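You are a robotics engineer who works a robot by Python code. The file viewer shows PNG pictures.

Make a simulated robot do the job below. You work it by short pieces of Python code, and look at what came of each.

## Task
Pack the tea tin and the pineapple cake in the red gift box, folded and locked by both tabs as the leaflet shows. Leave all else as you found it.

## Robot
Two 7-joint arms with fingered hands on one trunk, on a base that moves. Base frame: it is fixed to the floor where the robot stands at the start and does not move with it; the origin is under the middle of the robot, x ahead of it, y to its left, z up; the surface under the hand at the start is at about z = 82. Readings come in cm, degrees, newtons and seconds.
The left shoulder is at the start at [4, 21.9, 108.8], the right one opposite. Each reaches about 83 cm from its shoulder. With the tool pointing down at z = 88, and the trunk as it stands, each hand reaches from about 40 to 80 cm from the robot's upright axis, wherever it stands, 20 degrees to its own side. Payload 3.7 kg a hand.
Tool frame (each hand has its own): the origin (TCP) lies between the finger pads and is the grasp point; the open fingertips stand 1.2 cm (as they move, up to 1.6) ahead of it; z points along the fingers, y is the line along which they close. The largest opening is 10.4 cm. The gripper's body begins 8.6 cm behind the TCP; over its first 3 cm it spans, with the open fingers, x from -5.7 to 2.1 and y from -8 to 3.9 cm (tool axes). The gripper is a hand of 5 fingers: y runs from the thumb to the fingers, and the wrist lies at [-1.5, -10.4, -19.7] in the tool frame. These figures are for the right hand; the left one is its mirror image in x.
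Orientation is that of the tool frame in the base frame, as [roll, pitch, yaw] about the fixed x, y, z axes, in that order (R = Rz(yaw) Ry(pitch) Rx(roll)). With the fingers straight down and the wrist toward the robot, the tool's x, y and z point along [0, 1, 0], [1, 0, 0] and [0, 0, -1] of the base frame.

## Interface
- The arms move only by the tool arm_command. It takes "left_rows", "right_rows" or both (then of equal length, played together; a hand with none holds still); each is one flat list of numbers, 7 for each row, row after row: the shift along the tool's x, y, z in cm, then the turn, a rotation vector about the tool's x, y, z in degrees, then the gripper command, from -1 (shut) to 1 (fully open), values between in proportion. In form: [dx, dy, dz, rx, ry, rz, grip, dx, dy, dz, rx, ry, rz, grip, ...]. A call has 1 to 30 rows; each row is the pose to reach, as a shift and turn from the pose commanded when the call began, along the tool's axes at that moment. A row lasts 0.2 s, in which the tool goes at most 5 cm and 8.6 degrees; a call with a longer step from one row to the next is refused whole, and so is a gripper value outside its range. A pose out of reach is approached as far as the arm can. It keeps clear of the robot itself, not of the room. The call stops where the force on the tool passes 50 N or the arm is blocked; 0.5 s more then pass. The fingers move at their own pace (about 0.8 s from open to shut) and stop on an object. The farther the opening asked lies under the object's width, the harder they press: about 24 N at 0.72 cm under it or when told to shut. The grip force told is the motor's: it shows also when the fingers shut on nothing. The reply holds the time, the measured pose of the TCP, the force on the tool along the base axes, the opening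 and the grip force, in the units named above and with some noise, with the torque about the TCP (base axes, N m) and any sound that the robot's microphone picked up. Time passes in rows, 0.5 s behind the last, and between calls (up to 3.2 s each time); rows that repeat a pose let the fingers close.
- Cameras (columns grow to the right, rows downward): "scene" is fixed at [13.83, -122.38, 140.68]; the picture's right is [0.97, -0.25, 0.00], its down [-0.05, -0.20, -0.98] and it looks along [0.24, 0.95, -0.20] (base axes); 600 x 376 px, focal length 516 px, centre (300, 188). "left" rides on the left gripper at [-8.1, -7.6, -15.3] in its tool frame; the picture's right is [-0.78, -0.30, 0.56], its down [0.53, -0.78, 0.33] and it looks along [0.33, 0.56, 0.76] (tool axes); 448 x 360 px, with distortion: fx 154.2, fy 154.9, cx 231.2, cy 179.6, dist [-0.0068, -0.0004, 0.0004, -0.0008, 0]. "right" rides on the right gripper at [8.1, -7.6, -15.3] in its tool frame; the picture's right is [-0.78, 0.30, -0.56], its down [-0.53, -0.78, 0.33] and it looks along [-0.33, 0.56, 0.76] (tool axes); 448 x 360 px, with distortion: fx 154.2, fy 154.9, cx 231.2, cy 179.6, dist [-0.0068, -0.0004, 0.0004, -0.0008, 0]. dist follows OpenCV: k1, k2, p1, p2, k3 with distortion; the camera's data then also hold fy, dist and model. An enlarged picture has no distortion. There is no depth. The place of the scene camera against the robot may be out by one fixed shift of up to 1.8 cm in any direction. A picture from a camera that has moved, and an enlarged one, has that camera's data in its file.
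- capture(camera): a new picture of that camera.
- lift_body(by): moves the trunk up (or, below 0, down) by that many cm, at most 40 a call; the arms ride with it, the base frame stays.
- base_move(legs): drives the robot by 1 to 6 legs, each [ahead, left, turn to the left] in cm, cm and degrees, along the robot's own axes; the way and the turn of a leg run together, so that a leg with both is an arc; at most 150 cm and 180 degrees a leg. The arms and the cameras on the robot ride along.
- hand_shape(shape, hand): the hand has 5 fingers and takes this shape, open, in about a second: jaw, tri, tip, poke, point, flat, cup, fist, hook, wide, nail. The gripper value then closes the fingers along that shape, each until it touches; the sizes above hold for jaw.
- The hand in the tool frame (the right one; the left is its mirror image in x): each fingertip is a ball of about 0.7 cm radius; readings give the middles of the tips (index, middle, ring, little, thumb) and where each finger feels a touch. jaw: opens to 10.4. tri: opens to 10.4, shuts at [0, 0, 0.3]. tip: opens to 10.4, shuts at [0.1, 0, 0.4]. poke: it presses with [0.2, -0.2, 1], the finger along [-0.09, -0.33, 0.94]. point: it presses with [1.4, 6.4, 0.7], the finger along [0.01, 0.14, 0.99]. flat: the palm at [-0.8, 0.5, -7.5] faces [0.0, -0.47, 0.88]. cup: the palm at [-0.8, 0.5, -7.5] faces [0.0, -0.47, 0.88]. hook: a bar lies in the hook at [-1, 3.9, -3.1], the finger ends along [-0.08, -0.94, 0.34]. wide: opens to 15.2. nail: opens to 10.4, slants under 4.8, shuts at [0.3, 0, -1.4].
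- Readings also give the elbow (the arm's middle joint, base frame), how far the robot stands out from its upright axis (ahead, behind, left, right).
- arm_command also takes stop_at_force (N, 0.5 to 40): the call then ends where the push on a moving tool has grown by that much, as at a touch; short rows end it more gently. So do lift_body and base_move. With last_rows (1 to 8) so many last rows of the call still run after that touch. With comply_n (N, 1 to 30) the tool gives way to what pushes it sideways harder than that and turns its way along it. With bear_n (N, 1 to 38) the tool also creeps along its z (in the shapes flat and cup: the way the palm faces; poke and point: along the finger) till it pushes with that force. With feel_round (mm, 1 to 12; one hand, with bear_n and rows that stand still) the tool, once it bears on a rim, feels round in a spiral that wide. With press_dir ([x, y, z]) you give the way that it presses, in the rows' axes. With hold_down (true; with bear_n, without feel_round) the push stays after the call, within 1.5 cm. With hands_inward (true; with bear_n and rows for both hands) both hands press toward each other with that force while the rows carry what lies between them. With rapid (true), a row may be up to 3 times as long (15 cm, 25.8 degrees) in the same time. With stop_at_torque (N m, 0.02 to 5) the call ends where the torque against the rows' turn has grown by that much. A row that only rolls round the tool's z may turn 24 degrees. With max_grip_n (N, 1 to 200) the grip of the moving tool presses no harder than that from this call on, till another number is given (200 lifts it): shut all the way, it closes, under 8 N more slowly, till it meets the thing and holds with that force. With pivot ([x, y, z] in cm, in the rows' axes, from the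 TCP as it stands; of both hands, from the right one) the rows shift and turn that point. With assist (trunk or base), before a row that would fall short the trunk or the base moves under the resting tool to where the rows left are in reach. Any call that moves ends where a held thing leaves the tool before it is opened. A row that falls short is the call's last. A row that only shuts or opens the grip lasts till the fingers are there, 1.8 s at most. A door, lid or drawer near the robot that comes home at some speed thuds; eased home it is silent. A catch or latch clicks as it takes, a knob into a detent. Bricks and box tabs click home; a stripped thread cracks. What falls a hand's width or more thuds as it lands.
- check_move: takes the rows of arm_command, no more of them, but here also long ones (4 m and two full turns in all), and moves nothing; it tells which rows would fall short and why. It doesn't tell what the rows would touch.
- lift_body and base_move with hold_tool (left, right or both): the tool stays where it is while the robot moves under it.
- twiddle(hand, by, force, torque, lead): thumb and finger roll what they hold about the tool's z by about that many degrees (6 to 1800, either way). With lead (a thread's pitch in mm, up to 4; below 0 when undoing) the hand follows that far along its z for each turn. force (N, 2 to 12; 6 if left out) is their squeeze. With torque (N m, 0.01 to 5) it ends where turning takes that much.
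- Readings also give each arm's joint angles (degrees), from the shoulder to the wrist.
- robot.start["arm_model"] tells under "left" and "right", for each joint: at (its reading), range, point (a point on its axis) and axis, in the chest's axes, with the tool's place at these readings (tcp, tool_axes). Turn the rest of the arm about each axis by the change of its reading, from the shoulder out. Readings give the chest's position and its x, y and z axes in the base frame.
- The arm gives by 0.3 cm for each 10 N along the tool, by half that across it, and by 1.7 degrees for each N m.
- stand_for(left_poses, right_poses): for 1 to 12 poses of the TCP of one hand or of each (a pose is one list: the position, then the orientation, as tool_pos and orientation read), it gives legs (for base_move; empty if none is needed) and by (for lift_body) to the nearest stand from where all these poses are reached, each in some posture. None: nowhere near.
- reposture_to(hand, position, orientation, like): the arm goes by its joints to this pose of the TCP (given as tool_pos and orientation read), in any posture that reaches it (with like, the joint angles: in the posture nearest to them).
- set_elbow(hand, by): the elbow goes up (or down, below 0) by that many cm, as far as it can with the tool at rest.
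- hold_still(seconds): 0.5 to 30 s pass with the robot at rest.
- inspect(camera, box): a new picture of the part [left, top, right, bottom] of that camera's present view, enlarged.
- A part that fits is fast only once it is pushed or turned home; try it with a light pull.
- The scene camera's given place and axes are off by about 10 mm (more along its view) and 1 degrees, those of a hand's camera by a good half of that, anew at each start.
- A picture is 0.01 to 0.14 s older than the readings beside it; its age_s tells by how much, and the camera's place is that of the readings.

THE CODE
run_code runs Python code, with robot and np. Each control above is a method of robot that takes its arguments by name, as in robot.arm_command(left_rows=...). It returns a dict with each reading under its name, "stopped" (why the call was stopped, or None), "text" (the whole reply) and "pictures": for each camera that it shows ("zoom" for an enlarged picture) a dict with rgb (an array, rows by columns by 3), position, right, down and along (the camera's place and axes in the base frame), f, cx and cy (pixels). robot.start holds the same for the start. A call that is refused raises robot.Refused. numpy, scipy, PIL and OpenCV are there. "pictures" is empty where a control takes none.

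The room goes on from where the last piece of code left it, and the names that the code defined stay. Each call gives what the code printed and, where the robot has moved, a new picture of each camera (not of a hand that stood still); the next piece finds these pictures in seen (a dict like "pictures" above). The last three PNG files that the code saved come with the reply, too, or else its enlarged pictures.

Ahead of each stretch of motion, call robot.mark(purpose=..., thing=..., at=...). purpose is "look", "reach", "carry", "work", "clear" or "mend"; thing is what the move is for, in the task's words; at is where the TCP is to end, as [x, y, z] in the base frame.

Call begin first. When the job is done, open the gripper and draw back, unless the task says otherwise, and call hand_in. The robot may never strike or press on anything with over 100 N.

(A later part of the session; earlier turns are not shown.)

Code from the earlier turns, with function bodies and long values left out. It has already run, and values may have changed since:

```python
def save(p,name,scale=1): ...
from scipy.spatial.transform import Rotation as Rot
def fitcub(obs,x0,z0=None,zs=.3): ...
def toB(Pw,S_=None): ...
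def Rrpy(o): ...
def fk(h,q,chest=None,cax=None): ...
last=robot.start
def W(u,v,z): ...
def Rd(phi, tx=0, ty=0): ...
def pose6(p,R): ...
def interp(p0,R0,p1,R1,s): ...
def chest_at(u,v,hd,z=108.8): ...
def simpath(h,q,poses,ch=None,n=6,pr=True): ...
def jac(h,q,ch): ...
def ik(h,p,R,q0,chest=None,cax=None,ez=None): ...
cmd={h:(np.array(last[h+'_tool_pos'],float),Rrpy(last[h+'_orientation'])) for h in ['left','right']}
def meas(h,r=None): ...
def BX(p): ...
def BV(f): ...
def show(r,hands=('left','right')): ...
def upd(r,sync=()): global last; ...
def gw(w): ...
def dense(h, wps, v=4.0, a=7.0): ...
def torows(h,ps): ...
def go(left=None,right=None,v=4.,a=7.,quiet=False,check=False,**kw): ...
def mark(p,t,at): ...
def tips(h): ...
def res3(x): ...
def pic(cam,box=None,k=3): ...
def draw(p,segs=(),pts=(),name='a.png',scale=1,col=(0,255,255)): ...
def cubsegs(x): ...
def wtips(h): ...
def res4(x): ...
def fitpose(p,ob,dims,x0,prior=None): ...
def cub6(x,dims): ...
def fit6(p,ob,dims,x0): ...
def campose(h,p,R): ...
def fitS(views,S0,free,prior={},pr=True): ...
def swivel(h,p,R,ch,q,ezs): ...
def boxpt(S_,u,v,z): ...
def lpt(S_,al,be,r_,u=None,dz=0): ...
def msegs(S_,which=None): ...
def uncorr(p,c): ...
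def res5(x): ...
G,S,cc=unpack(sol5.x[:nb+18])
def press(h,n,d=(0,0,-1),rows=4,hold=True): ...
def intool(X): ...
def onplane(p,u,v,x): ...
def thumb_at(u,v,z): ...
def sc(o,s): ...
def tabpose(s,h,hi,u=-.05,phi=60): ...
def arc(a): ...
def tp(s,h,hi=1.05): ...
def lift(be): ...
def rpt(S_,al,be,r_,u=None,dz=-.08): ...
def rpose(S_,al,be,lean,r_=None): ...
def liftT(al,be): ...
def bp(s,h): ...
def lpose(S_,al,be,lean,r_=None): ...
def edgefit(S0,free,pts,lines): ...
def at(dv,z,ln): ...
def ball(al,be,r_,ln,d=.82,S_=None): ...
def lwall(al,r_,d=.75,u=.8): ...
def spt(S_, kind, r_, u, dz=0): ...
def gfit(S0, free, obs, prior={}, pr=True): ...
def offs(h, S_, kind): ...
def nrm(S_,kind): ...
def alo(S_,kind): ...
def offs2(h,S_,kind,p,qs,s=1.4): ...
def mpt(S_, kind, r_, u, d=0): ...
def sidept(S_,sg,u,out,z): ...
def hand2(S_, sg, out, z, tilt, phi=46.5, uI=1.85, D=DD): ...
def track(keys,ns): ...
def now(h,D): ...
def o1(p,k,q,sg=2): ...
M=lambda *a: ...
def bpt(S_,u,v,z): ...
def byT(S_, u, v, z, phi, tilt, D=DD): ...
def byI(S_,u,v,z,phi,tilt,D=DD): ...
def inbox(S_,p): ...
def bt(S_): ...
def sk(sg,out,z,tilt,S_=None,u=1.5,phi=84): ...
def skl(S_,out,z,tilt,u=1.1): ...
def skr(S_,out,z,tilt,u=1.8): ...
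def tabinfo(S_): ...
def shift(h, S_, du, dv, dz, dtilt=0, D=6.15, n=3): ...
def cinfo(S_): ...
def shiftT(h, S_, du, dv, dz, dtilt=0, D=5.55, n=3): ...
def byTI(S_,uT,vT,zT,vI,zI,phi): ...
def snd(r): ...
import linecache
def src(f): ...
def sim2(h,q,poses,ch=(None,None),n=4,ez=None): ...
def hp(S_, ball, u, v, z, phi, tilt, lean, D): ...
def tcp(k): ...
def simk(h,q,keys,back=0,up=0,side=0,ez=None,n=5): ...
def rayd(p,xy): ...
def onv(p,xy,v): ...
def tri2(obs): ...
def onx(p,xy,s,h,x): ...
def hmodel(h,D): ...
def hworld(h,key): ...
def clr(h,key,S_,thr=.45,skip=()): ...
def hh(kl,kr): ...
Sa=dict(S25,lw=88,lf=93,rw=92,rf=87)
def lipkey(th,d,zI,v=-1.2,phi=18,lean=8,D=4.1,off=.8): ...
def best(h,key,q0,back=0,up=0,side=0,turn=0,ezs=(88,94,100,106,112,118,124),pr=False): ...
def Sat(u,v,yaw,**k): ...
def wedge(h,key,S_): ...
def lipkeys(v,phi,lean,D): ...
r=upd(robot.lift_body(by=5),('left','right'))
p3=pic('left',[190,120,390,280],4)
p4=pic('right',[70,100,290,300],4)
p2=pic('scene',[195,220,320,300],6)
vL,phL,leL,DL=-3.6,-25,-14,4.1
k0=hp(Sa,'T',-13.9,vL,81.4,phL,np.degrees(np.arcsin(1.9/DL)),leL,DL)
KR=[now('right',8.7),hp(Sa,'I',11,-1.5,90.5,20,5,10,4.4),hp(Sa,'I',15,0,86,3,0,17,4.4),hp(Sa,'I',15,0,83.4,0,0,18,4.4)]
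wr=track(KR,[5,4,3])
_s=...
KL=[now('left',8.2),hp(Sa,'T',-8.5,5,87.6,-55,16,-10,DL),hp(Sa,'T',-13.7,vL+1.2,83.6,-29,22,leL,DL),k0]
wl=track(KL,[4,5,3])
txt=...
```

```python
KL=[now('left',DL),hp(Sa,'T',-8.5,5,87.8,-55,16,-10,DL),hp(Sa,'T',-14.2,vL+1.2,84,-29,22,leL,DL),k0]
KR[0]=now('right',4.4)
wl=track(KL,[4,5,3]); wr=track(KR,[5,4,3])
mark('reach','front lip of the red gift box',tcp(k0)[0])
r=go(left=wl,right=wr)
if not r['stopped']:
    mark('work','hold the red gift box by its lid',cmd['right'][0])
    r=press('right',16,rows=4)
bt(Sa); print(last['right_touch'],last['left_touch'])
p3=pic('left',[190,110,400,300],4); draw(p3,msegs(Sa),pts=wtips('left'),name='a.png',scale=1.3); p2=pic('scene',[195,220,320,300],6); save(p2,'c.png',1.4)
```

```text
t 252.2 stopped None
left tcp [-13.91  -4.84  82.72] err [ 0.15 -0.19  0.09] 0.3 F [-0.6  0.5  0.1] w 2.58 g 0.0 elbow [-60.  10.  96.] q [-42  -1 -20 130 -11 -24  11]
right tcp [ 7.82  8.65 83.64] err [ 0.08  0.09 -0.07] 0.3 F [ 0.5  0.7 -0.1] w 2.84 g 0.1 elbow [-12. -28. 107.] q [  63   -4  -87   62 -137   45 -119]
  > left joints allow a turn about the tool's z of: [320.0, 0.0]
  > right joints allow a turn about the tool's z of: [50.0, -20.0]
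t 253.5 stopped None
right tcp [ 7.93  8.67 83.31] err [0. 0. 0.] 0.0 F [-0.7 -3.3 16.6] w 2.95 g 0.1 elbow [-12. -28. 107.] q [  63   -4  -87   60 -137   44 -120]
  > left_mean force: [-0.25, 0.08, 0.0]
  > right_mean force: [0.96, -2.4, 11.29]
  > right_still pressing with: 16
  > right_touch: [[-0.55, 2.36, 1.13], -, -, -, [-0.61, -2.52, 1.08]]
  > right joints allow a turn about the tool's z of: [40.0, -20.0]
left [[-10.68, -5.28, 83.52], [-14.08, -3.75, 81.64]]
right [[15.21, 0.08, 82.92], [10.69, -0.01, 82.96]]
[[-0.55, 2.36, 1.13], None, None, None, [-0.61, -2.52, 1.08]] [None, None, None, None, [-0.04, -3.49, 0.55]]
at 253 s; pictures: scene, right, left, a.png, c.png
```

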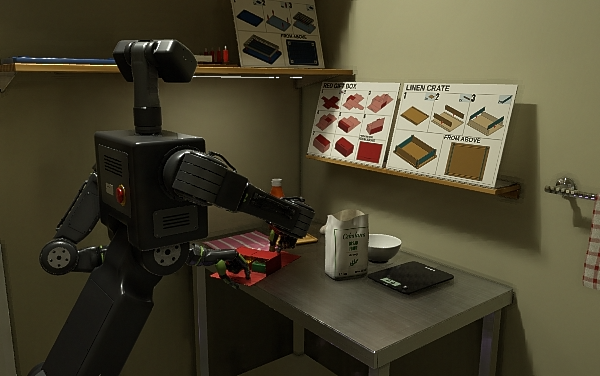

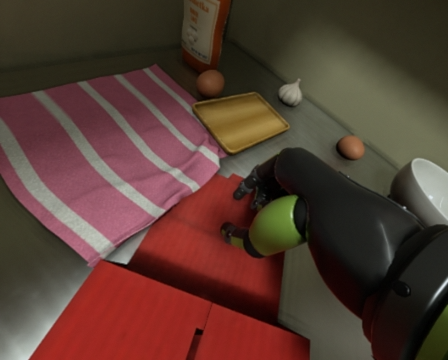

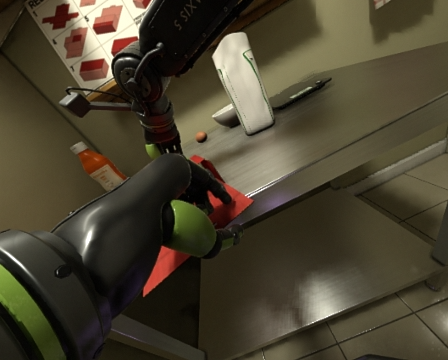

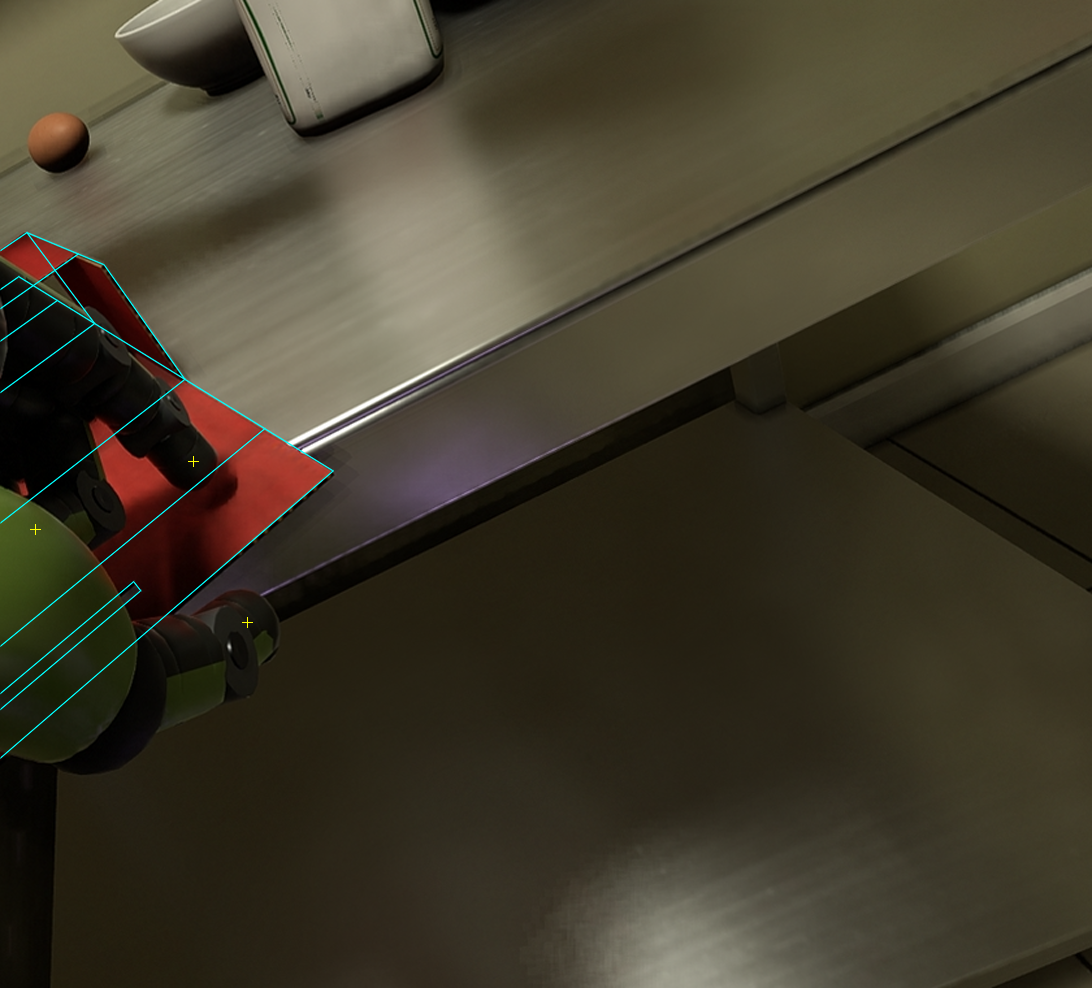

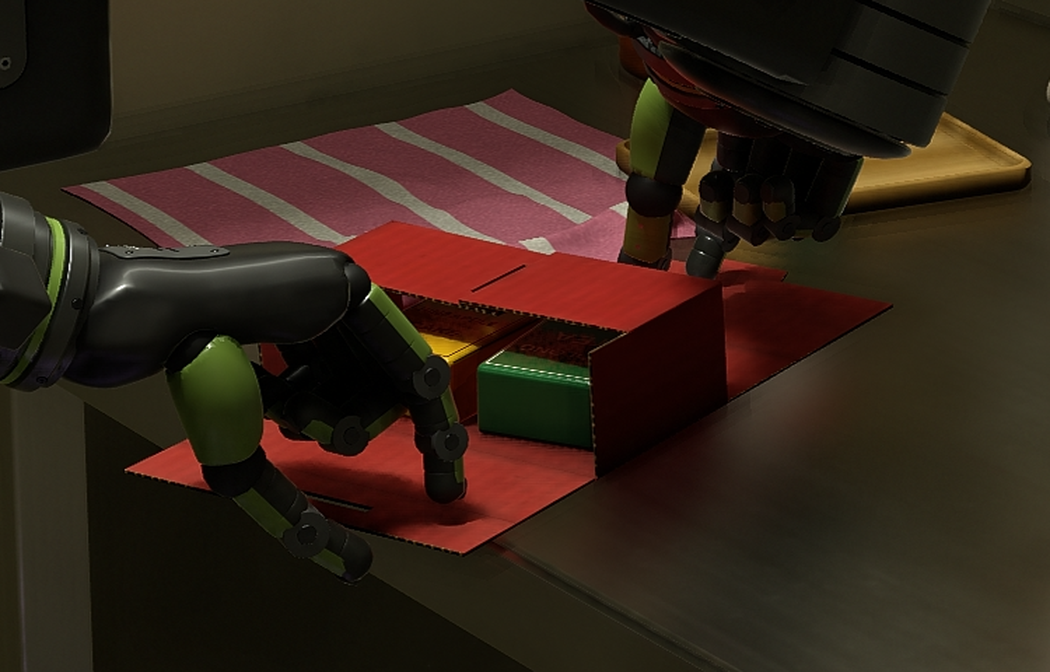

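```python
print(last['left_fingertips'],last['right_fingertips']); print(BV(meas('left')[0]-cmd['left'][0]).round(2))
print('L tIP',onx(p3,(237,652),1.3,'left',-.7),'iDIP',onx(p3,(176,412),1.3,'left',-.8),'iPIP',onx(p3,(112,348),1.3,'left',-1.1))
f=lambda th,d,zI,off=.8: lipkey(th,d,zI,vL,phL,leL,DL,off)
LK=[(0,k0),(18,f(0,2.5,83.05)),(42,f(30,2.4,83.0)),(68,f(60,2.2,83.0)),(90,f(88,2.0,83.05)),(102,f(102,2.0,83.3)),(118,f(118,2.0,84.1)),(135,f(135,2.0,84.6)),(152,f(152,2.0,85.0)),(166,f(166,2.0,85.3))]
for th,k in LK: print(th,'I',np.round(inbox(Sa,k[0]),2).tolist(),'tilt',round(np.degrees(np.arcsin(k[1][2,1]))),clr('left',k,dict(Sa,fl=th)),'|',hh(k,now('right',4.4)))
wl=track([k for _,k in LK],[3,3,3,3,2,2,2,2,2]); wl=[(a,b,None,1) for a,b,_,_ in wl]
print(len(dense('left',wl)),robot.check_move(left_rows=torows('left',dense('left',wl)))['text'])
```

```text
[[0.0, 1.98, 0.43], [0.9, -0.43, -4.63], [2.46, -0.68, -5.51], [3.63, -0.81, -6.2], [-0.05, -2.19, 0.35]] [[0.0, 2.19, 0.43], [-0.93, -0.39, -4.74], [-2.47, -0.63, -5.55], [-3.7, -0.76, -6.12], [-0.03, -2.33, 0.34]]
[ 0.01 -0.15  0.33]
L tIP [-0.7  -3.25 -1.64] iDIP [-0.8   2.42 -1.13] iPIP [-1.1   3.07 -3.5 ]
0 I [-10.61, -5.14, 83.3] tilt 28 Lip:idx0=0.36 | idx2-wrist0 13.6
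18 I [-8.69, -5.17, 83.05] tilt 25 FW:idx0=0.11 Lip:thb0=-0.15 table:idx0=0.24 | idx2-wrist0 11.9
42 I [-8.34, -5.33, 83.0] tilt 5 FW:idx0=0.05 Lip:thb0=-0.22 table:idx0=0.18 | idx2-wrist0 9.2
68 I [-7.68, -5.31, 83.0] tilt -9 FW:idx0=0.05 Lip:thb0=-0.08 table:idx0=0.18 | palm3-wrist0 7.1
90 I [-6.84, -5.28, 83.05] tilt -15 FW:idx0=0.10 Lip:thb0=0.04 table:idx0=0.23 | palm3-wrist0 5.5
102 I [-6.31, -5.29, 83.3] tilt -13 RF:rng2=0.30 FW:idx0=0.35 Lip:thb0=-0.00 | palm3-wrist0 5.2
118 I [-5.62, -5.33, 84.1] tilt -2 Lip:thb0=0.02 | palm0-wrist0 5.9
135 I [-5.02, -5.32, 84.6] tilt 7 Lip:thb0=0.03 | idx2-wrist0 6.1
152 I [-4.63, -5.25, 85.0] tilt 18 Lip:thb0=0.04 | idx2-wrist0 6.8
166 I [-4.53, -5.13, 85.3] tilt 28 Lip:thb0=0.04 | idx2-wrist0 7.9
22 every row is in reach
left fingertips at the last pose, as now bent (base frame): [[38.1, 27.0, 85.4], [33.3, 27.4, 88.4], [32.3, 28.9, 88.6], [31.6, 30.0, 88.9], [34.6, 25.7, 83.5]]
at 253 s; pictures: scene
```

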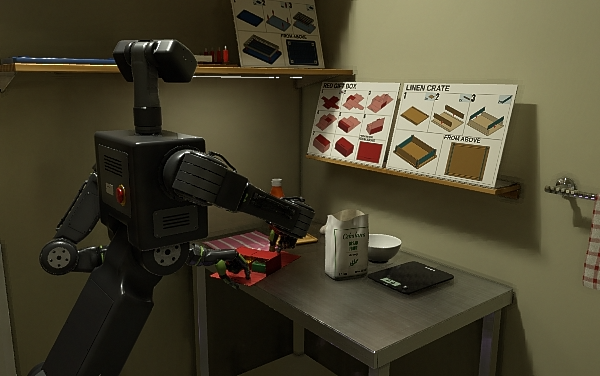

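```python
print(last['chest position']); cmd['left']=meas('left')
nog=lambda w:[(a,b,None,1) for a,b,_,_ in w]
ks=[now('left',DL)]+[k for _,k in LK[1:6]]
ks[2]=f(30,2.4,83.05); ks[3]=f(60,2.2,83.05); ks[4]=f(88,2.0,83.1)
mark('work','crease the lip of the red gift box',tcp(ks[-1])[0])
r=go(left=nog(track(ks,[3,3,3,3,2])))
bt(Sa); print(r.get('left_touch'),BV(r['right_ft_force']).round(1),r.get('heard'))
p3=pic('left',[170,110,380,300],4); draw(p3,msegs(dict(Sa,fl=102)),pts=wtips('left'),name='a.png',scale=1.3); p2=pic('scene',[195,220,320,300],6); save(p2,'c.png',1.4)
```

```text
[6.47, 4.47, 121.15]
t 256.8 stopped None
left tcp [-10.04  -3.25  83.96] err [-0.06 -0.06 -0.12] 0.2 F [-2.8  0.8  1.1] w 2.59 g 0.0 elbow [-36.  18.  90.] q [  4  14 -28 127  14 -96  39]
  > left_touch: [-, -, -, -, [0.2, -1.81, -0.06]]
  > right_still pressing with: 16
  > right_touch: [-, -, -, -, [-0.59, -2.46, 1.21]]
  > left joints allow a turn about the tool's z of: [120.0, -30.0]
left [[-6.22, -5.41, 83.09], [-10.19, -3.57, 84.12]]
right [[15.2, 0.05, 83.09], [10.66, 0.04, 83.07]]
[None, None, None, None, [0.2, -1.81, -0.06]] [ 0.1 -2.5 16.7] None
at 257 s; pictures: scene, left, a.png, c.png
```

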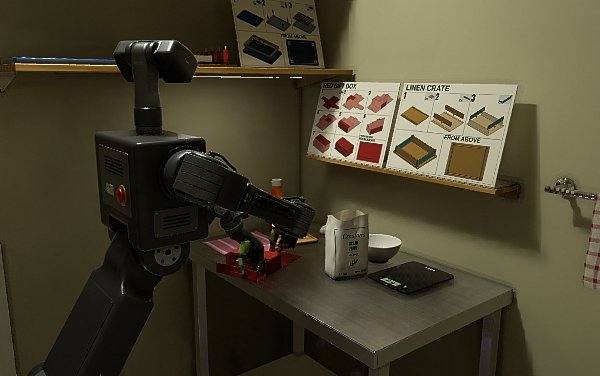

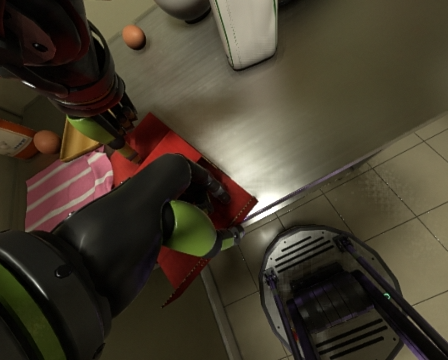

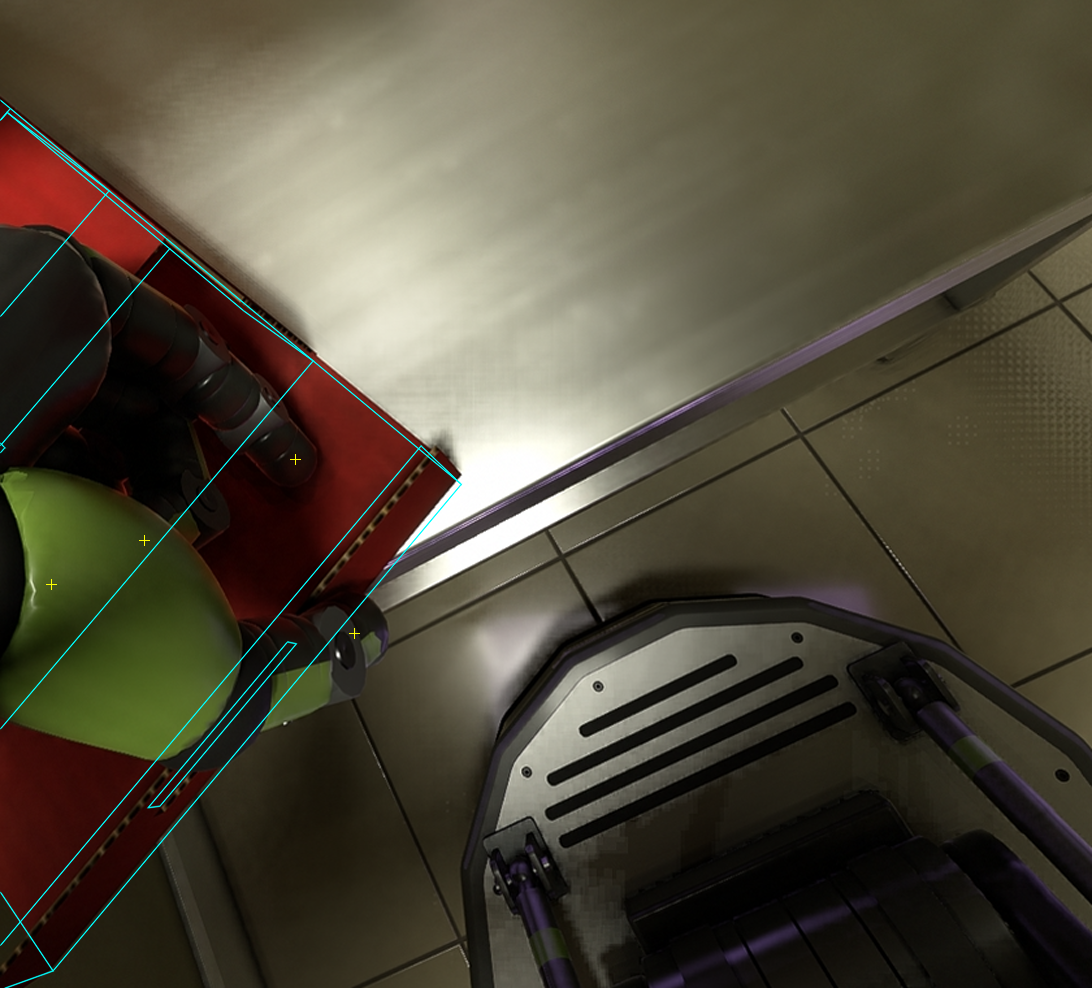

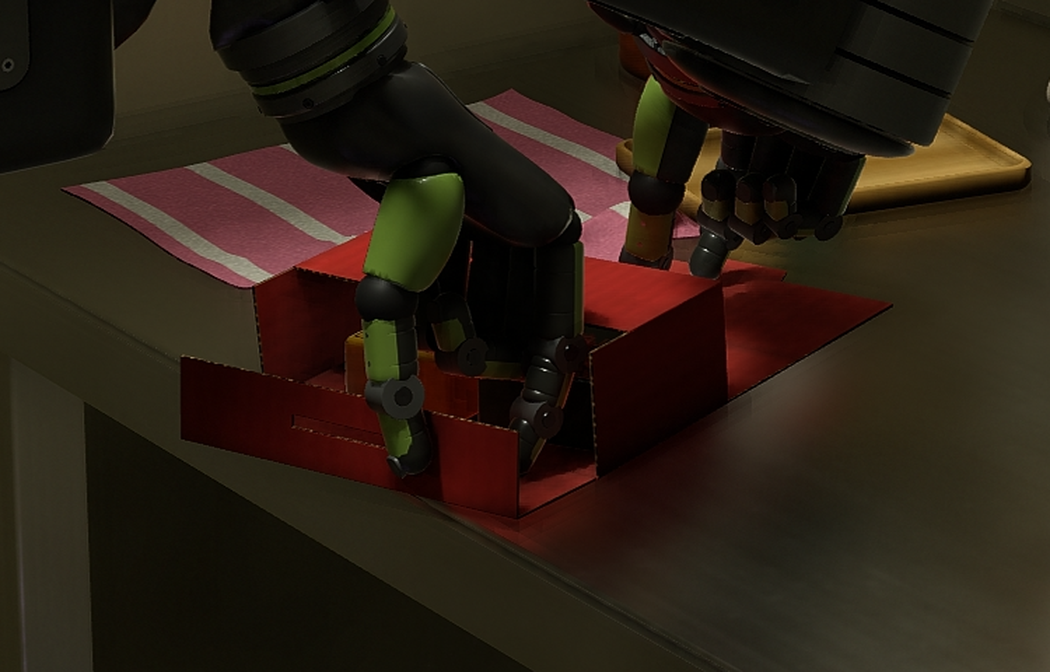

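```python
DW=11.2
def wallkey(w,d,zI,v,lean,phi=0,D=DW,off=.8,S_=None):
    S_=S_ or Sa; t=np.radians(w); C=np.array([-G['a'],82.12])+d*np.array([-np.cos(t),np.sin(t)])+off*np.array([-np.sin(t),-np.cos(t)])
    return hp(S_,'T',C[0],v,C[1],phi,np.degrees(np.arcsin((zI-C[1])/D)),lean,D)
kw0=hp(Sa,'T',-10.9,5.4,81.4,-3,36.5,-20,DW)
REL=[(150,f(150,2.0,85.0)),(130,f(130,2.0,84.7)),(108,f(108,2.0,84.6)),(88,f(84,2.1,84.8)),(85,hp(Sa,'T',-11.3,-2.2,83.7,-20,28,-15,DL)),(85,hp(Sa,'T',-11.4,2.5,82.6,-10,37,-18,DW)),(85,kw0)]
for th,k in REL: print(th,'I',np.round(inbox(Sa,k[0]),2).tolist(),'tilt',round(np.degrees(np.arcsin(k[1][2,1]))),clr('left',k,dict(Sa,fl=th)),'|',hh(k,now('right',4.4)))
WK=[(10,wallkey(0,4.9,87.85,5.5,-22)),(35,wallkey(30,4.5,87.8,5.7,-28)),(61,wallkey(60,4.2,87.8,6.0,-35)),(80,wallkey(80,4.1,87.8,6.2,-40)),(90,wallkey(90,4.0,87.6,6.2,-40)),(90,wallkey(90,4.0,85.9,6.2,-40))]
for w_,k in WK: print(w_,'I',np.round(inbox(Sa,k[0]),2).tolist(),'tilt',round(np.degrees(np.arcsin(k[1][2,1]))),clr('left',k,dict(Sa,fl=85,fw=w_)),'|',hh(k,now('right',4.4)))
simk('left',np.array(last['left_joint angles']),[k for _,k in REL+WK]);
```

```text
150 I [-4.67, -5.26, 85.0] tilt 17 Lip:thb0=0.04 | idx2-wrist0 6.7
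130 I [-5.2, -5.32, 84.7] tilt 7 Lip:thb0=0.03 | idx2-wrist0 6.2
108 I [-6.0, -5.33, 84.6] tilt 5 Lip:thb0=0.01 | idx2-wrist0 6.5
88 I [-6.91, -5.31, 84.8] tilt 9 Lip:thb0=0.14 | idx2-wrist0 7.5
85 I [-7.89, -3.44, 85.62] tilt 28  | idx2-wrist0 11.0
85 I [-2.58, 0.95, 89.34] tilt 37  | idx0-wrist0 9.9
85 I [-1.9, 4.93, 88.06] tilt 37  | idx1-cam0 11.0
10 I [-0.26, 5.5, 87.85] tilt 36 LF:idx0=0.33 FW:thb0=0.19 Lip:thb0=0.19 | idx1-cam0 10.3
35 I [1.66, 5.7, 87.8] tilt 22 LF:idx0=0.28 FW:thb0=-0.08 Lip:thb0=-0.08 | idx2-cam0 8.8
61 I [3.68, 6.0, 87.8] tilt 13 LF:idx0=0.27 FW:thb0=-0.12 Lip:thb0=-0.12 | idx0-thb1 7.8
80 I [5.1, 6.2, 87.8] tilt 9 FW:thb0=-0.01 Lip:thb0=0.07 | idx0-thb1 7.2
90 I [5.85, 6.2, 87.6] tilt 8 FW:thb0=-0.00 Lip:thb0=0.22 | idx0-thb1 6.8
90 I [5.94, 6.2, 85.9] tilt -1 FW:thb0=-0.01 Lip:thb0=0.08 | idx0-thb0 6.5
0 [-14.  22. -30. 133. -10. -58.  41.] err 0.0 elbow [-46.  22.  92.] wrist [-24.   5. 100.]
1 [ -8.  20. -30. 134.  -1. -72.  39.] err 0.0 elbow [-43.  21.  91.] wrist [-22.   4. 102.]
2 [ -7.  19. -30. 134.   0. -76.  39.] err 0.0 elbow [-42.  21.  91.] wrist [-21.   4. 103.]
3 [-12.  20. -32. 136.  -6. -69.  41.] err 0.0 elbow [-45.  21.  91.] wrist [-24.   4. 102.]
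4 [-31.  18. -29. 134. -35. -39.  52.] err 0.01 elbow [-55.  20.  94.] wrist [-30.   4.  97.]
5 [-41.  10. -17. 132. -51. -21.  64.] err 0.0 elbow [-60.  16.  96.] wrist [-32.   6.  95.]
6 [-45.   4. -10. 131. -55. -15.  69.] err 0.0 elbow [-62.  13.  98.] wrist [-33.   8.  93.]
7 [-43.   5.  -9. 130. -51. -18.  70.] err 0.0 elbow [-60.  14.  97.] wrist [-32.   8.  93.]
8 [-34.  26. -12. 137. -21. -40.  68.] err 0.0 elbow [-55.  25.  96.] wrist [-28.  12.  98.]
9 [-29.  37.  -9. 136.  -1. -42.  73.] err 0.0 elbow [-51.  30.  98.] wrist [-25.  16.  99.]
10 [-27.  42.  -7. 133.   9. -38.  76.] err 0.0 elbow [-49.  32.  99.] wrist [-24.  18.  99.]
11 [-25.  44.  -8. 132.  12. -39.  76.] err 0.0 elbow [-48.  33.  99.] wrist [-23.  18. 100.]
12 [-20.  48. -10. 130.  22. -44.  78.] err 0.0 elbow [-46.  35. 100.] wrist [-21.  19. 101.]
at 257 s; pictures: none, as the robot has not moved
```

```python
ks=[now('left',DL)]+[k for _,k in LK[6:9]]+[f(164,2.0,85.3)]
mark('work','crease the lip of the red gift box',tcp(ks[-1])[0])
r=go(left=nog(track(ks,[2,2,2,2])))
bt(Sa); p2=pic('scene',[195,220,320,300],6); save(p2,'b.png',1.4)
if not r['stopped'] and np.linalg.norm(r['left_ft_force'])<15:
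    ks=[now('left',DL)]+[k for _,k in REL]
    wl=nog(track(ks[:6],[2,2,2,3,3]))+track(ks[5:],[4,2])
    mark('reach','front wall of the red gift box',tcp(ks[-1])[0])
    r=go(left=wl); bt(Sa)
p3=pic('left',[150,110,360,300],4); draw(p3,msegs(dict(Sa,fl=82)),pts=wtips('left'),name='a.png',scale=1.3); p2=pic('scene',[195,220,320,300],6); draw(p2,msegs(dict(Sa,fl=82)),name='c.png',scale=1.4)
```

```text
t 259.1 stopped None
left tcp [-8.4  -2.28 84.59] err [ 0.05  0.12 -0.07] 0.3 F [0.2 0.1 1.5] w 2.45 g 0.1 elbow [-49.  22.  93.] q [-22  20 -28 131 -21 -41  44]
  > left_touch: [-, -, -, -, [0.66, -1.89, 1.06]]
  > right_still pressing with: 16
  > right_touch: [-, -, -, -, [-0.57, -2.5, 1.1]]
  > left joints allow a turn about the tool's z of: [110.0, -30.0]
left [[-4.39, -5.08, 85.16], [-7.54, -3.52, 83.52]]
right [[15.16, 0.09, 83.09], [10.62, 0.08, 83.07]]
t 264.4 stopped None
left tcp [-11.99   6.55  84.74] err [ 0.27  0.21 -0.24] 0.3 F [-0.3  1.4 -0.3] w 9.49 g 0.0 elbow [-60.  17.  97.] q [-44  11 -14 131 -62 -23  80]
  > right_still pressing with: 16
  > right_touch: [[-0.55, 2.17, 1.19], -, -, -, [-0.45, -2.16, 1.06]]
  > left joints allow a turn about the tool's z of: [90.0, -20.0]
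left [[-1.67, 4.94, 87.67], [-10.76, 5.57, 81.21]]
right [[15.08, 0.19, 82.89], [11.19, 0.25, 83.02]]
at 264 s; pictures: scene, right, left, b.png, a.png, c.png
```

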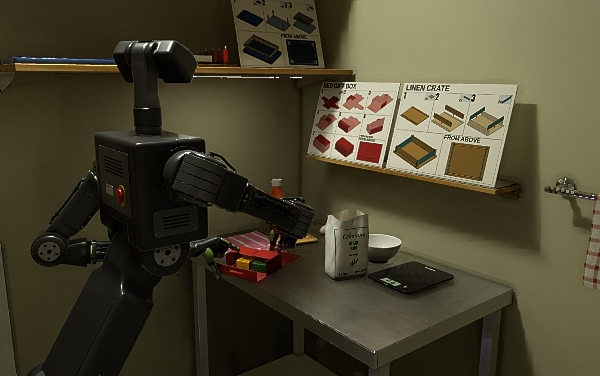

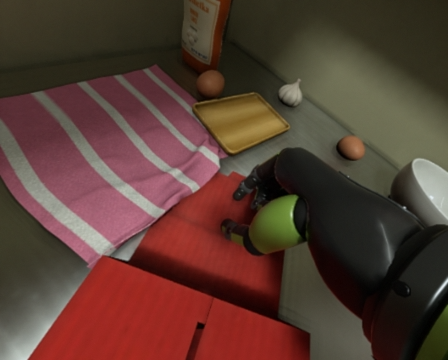

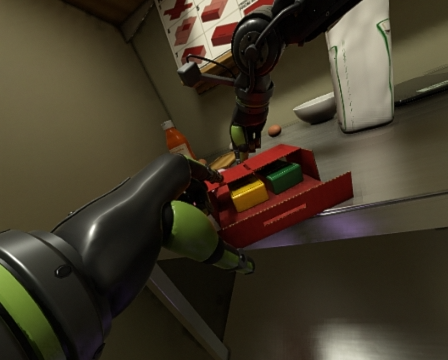

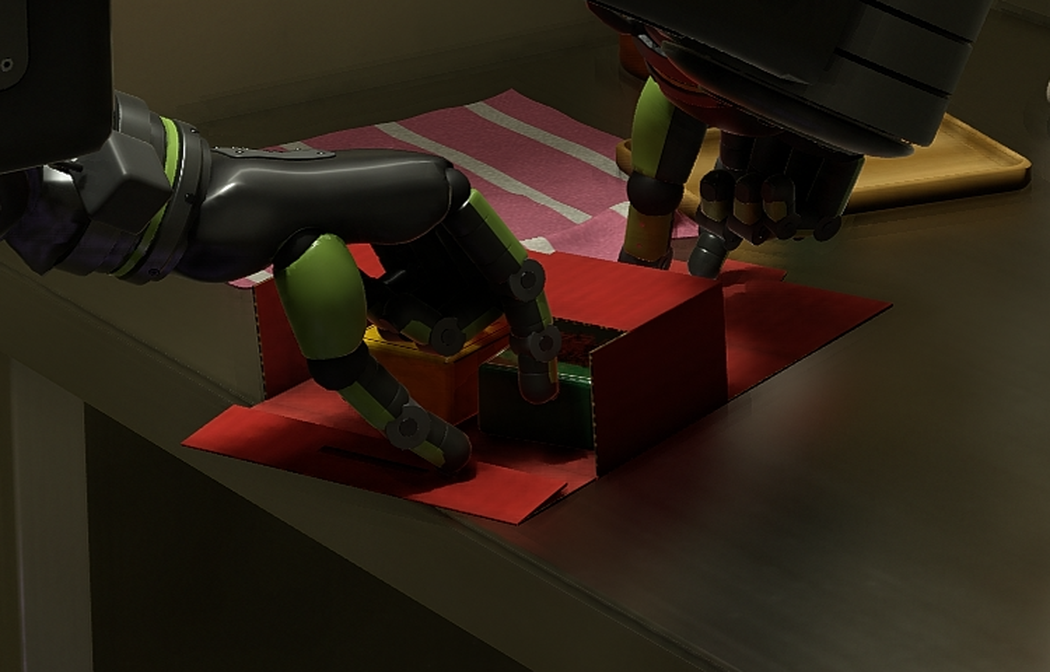

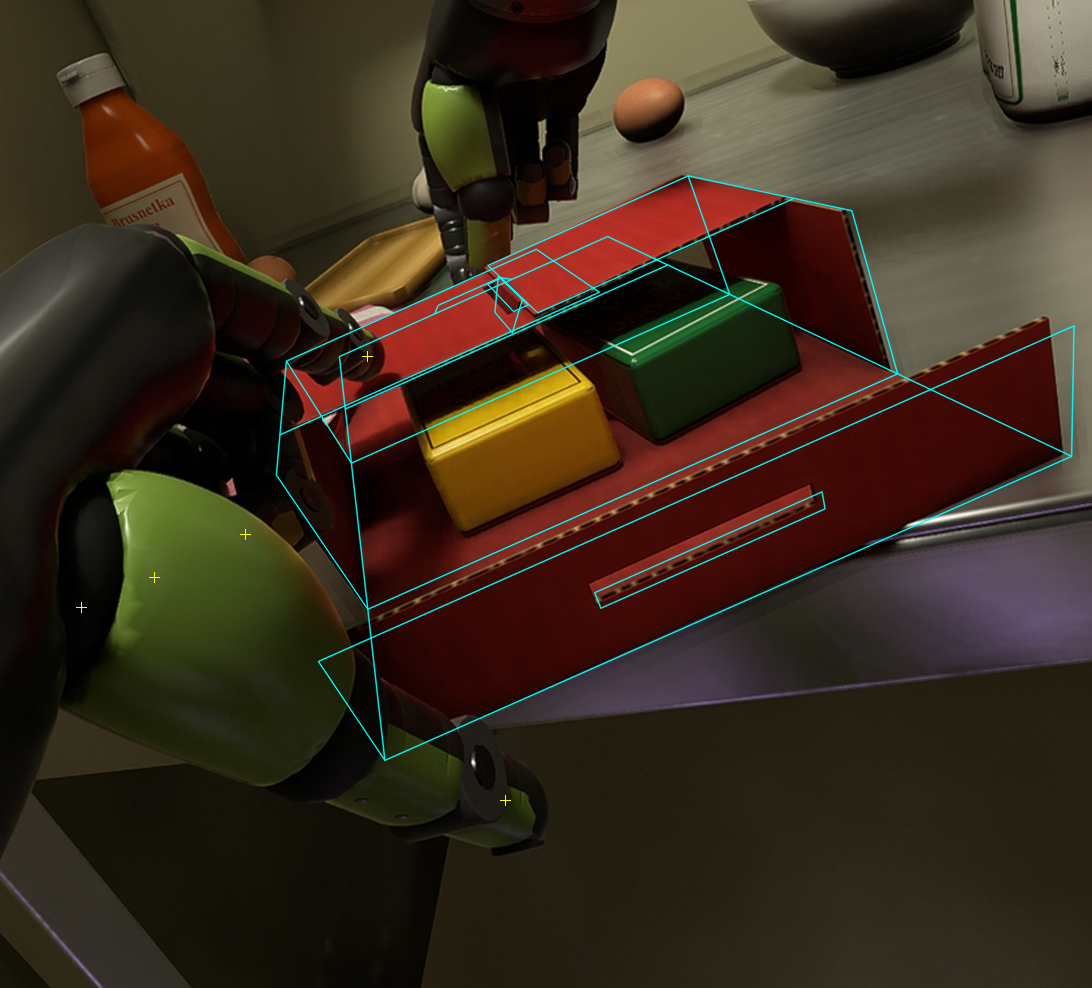

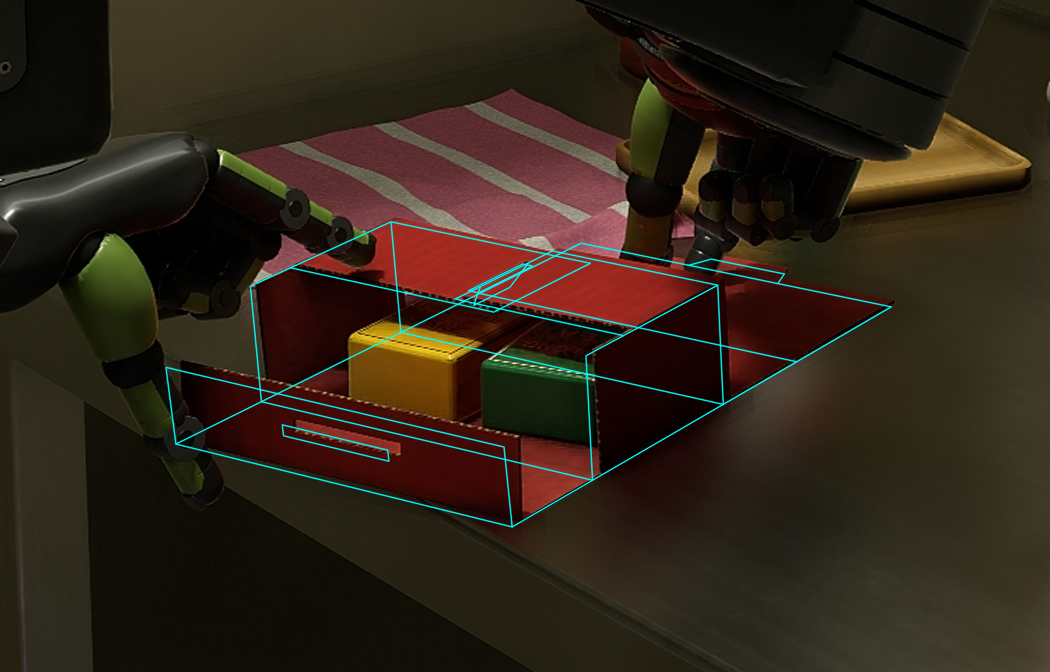

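```python
WK=[wallkey(0,4.9,87.95,5.5,-22),wallkey(30,4.5,87.95,5.7,-28),wallkey(60,4.2,87.95,6.0,-34),wallkey(80,4.1,87.9,6.2,-38)]
mark('work','front wall of the red gift box',tcp(WK[-1])[0])
r=go(left=nog(track([now('left',DW)]+WK,[3,4,4,3])))
bt(Sa); print(r.get('left_touch'))
Sv=dict(Sa,fl=88,fw=80)
p3=pic('left',[170,100,380,290],4); draw(p3,msegs(Sv),pts=wtips('left'),name='a.png',scale=1.3); p2=pic('scene',[195,220,320,300],6); draw(p2,msegs(Sv),name='c.png',scale=1.4)
```

```text
t 268.4 stopped None
left tcp [-6.73  9.58 86.81] err [ 0.28 -0.06 -0.41] 0.2 F [-1.1  0.8 -0.1] w 9.54 g 0.0 elbow [-48.  33. 100.] q [-24  45 -11 134   4 -41  81]
  > left_touch: [-, -, -, -, [-0.01, -4.61, -1.14]]
  > right_still pressing with: 16
  > right_touch: [-, -, -, -, [-0.53, -2.62, 1.16]]
  > left joints allow a turn about the tool's z of: [310.0, -70.0]
left [[5.17, 5.96, 87.44], [-5.78, 6.03, 85.71]]
right [[15.52, 0.23, 83.13], [10.98, 0.22, 83.11]]
[None, None, None, None, [-0.01, -4.61, -1.14]]
at 268 s; pictures: scene, left, a.png, c.png
```

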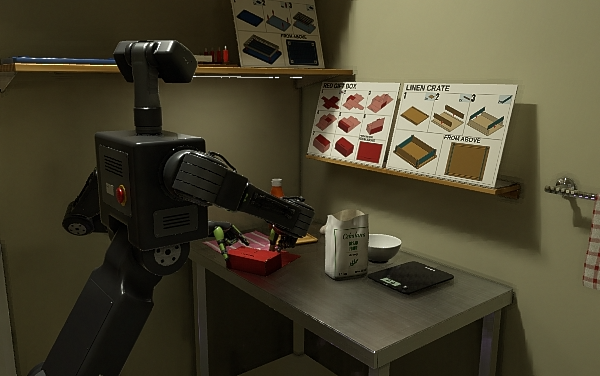

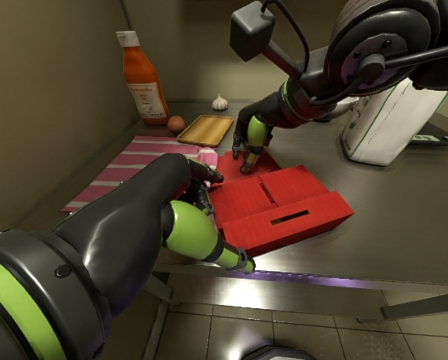

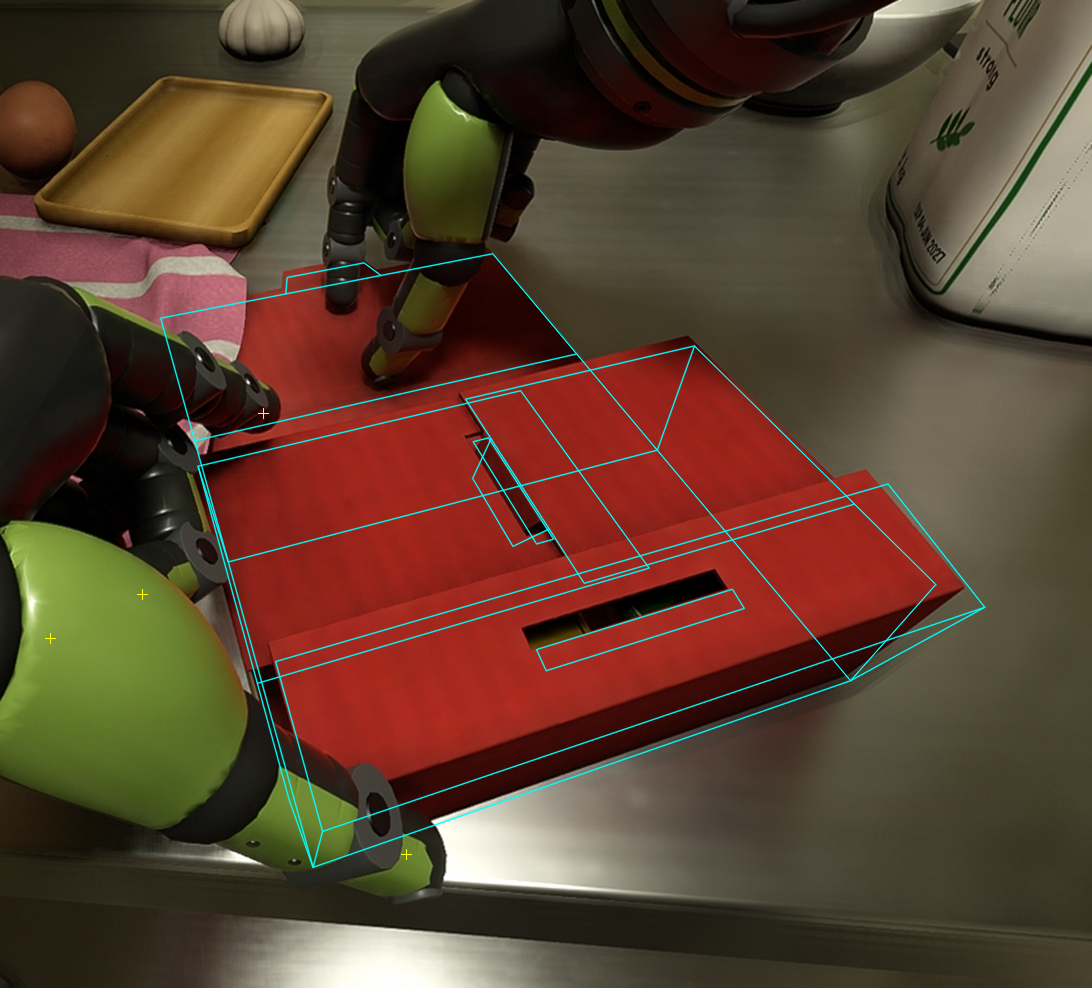

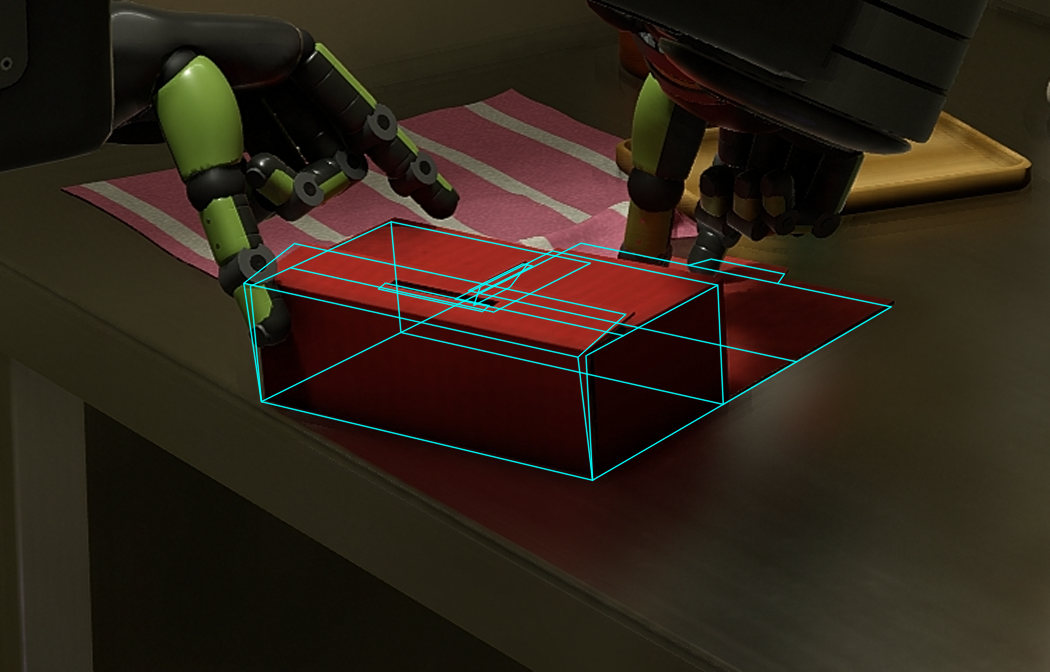

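```python
rr=robot.capture(camera='left'); print([k for k in rr.keys()])
def avg(h,n=6):
    P=[];Rs=[]
    for i in range(n):
        r_=robot.capture(camera='scene')
        if h+'_tool_pos' in r_: a,b=meas(h,r_); P.append(a); Rs.append(b)
    if not P: return meas(h)
    return np.mean(P,0),Rot.from_matrix(Rs).mean().as_matrix(),np.std(P,0)
x=avg('left'); print(BX(x[0]).round(2),x[2:] , BX(cmd['left'][0]).round(2))
p3=pic('left',[205,135,365,275],6); save(p3,'a.png',1.2)
p4=pic('right',[20,150,330,360],3); save(p4,'b.png',1.2)
```

```text
['stopped', 'text', 'taken', 'pictures']
[-6.73  9.58 86.81] () [-7.02  9.64 87.22]
at 268 s; pictures: a.png, b.png
```

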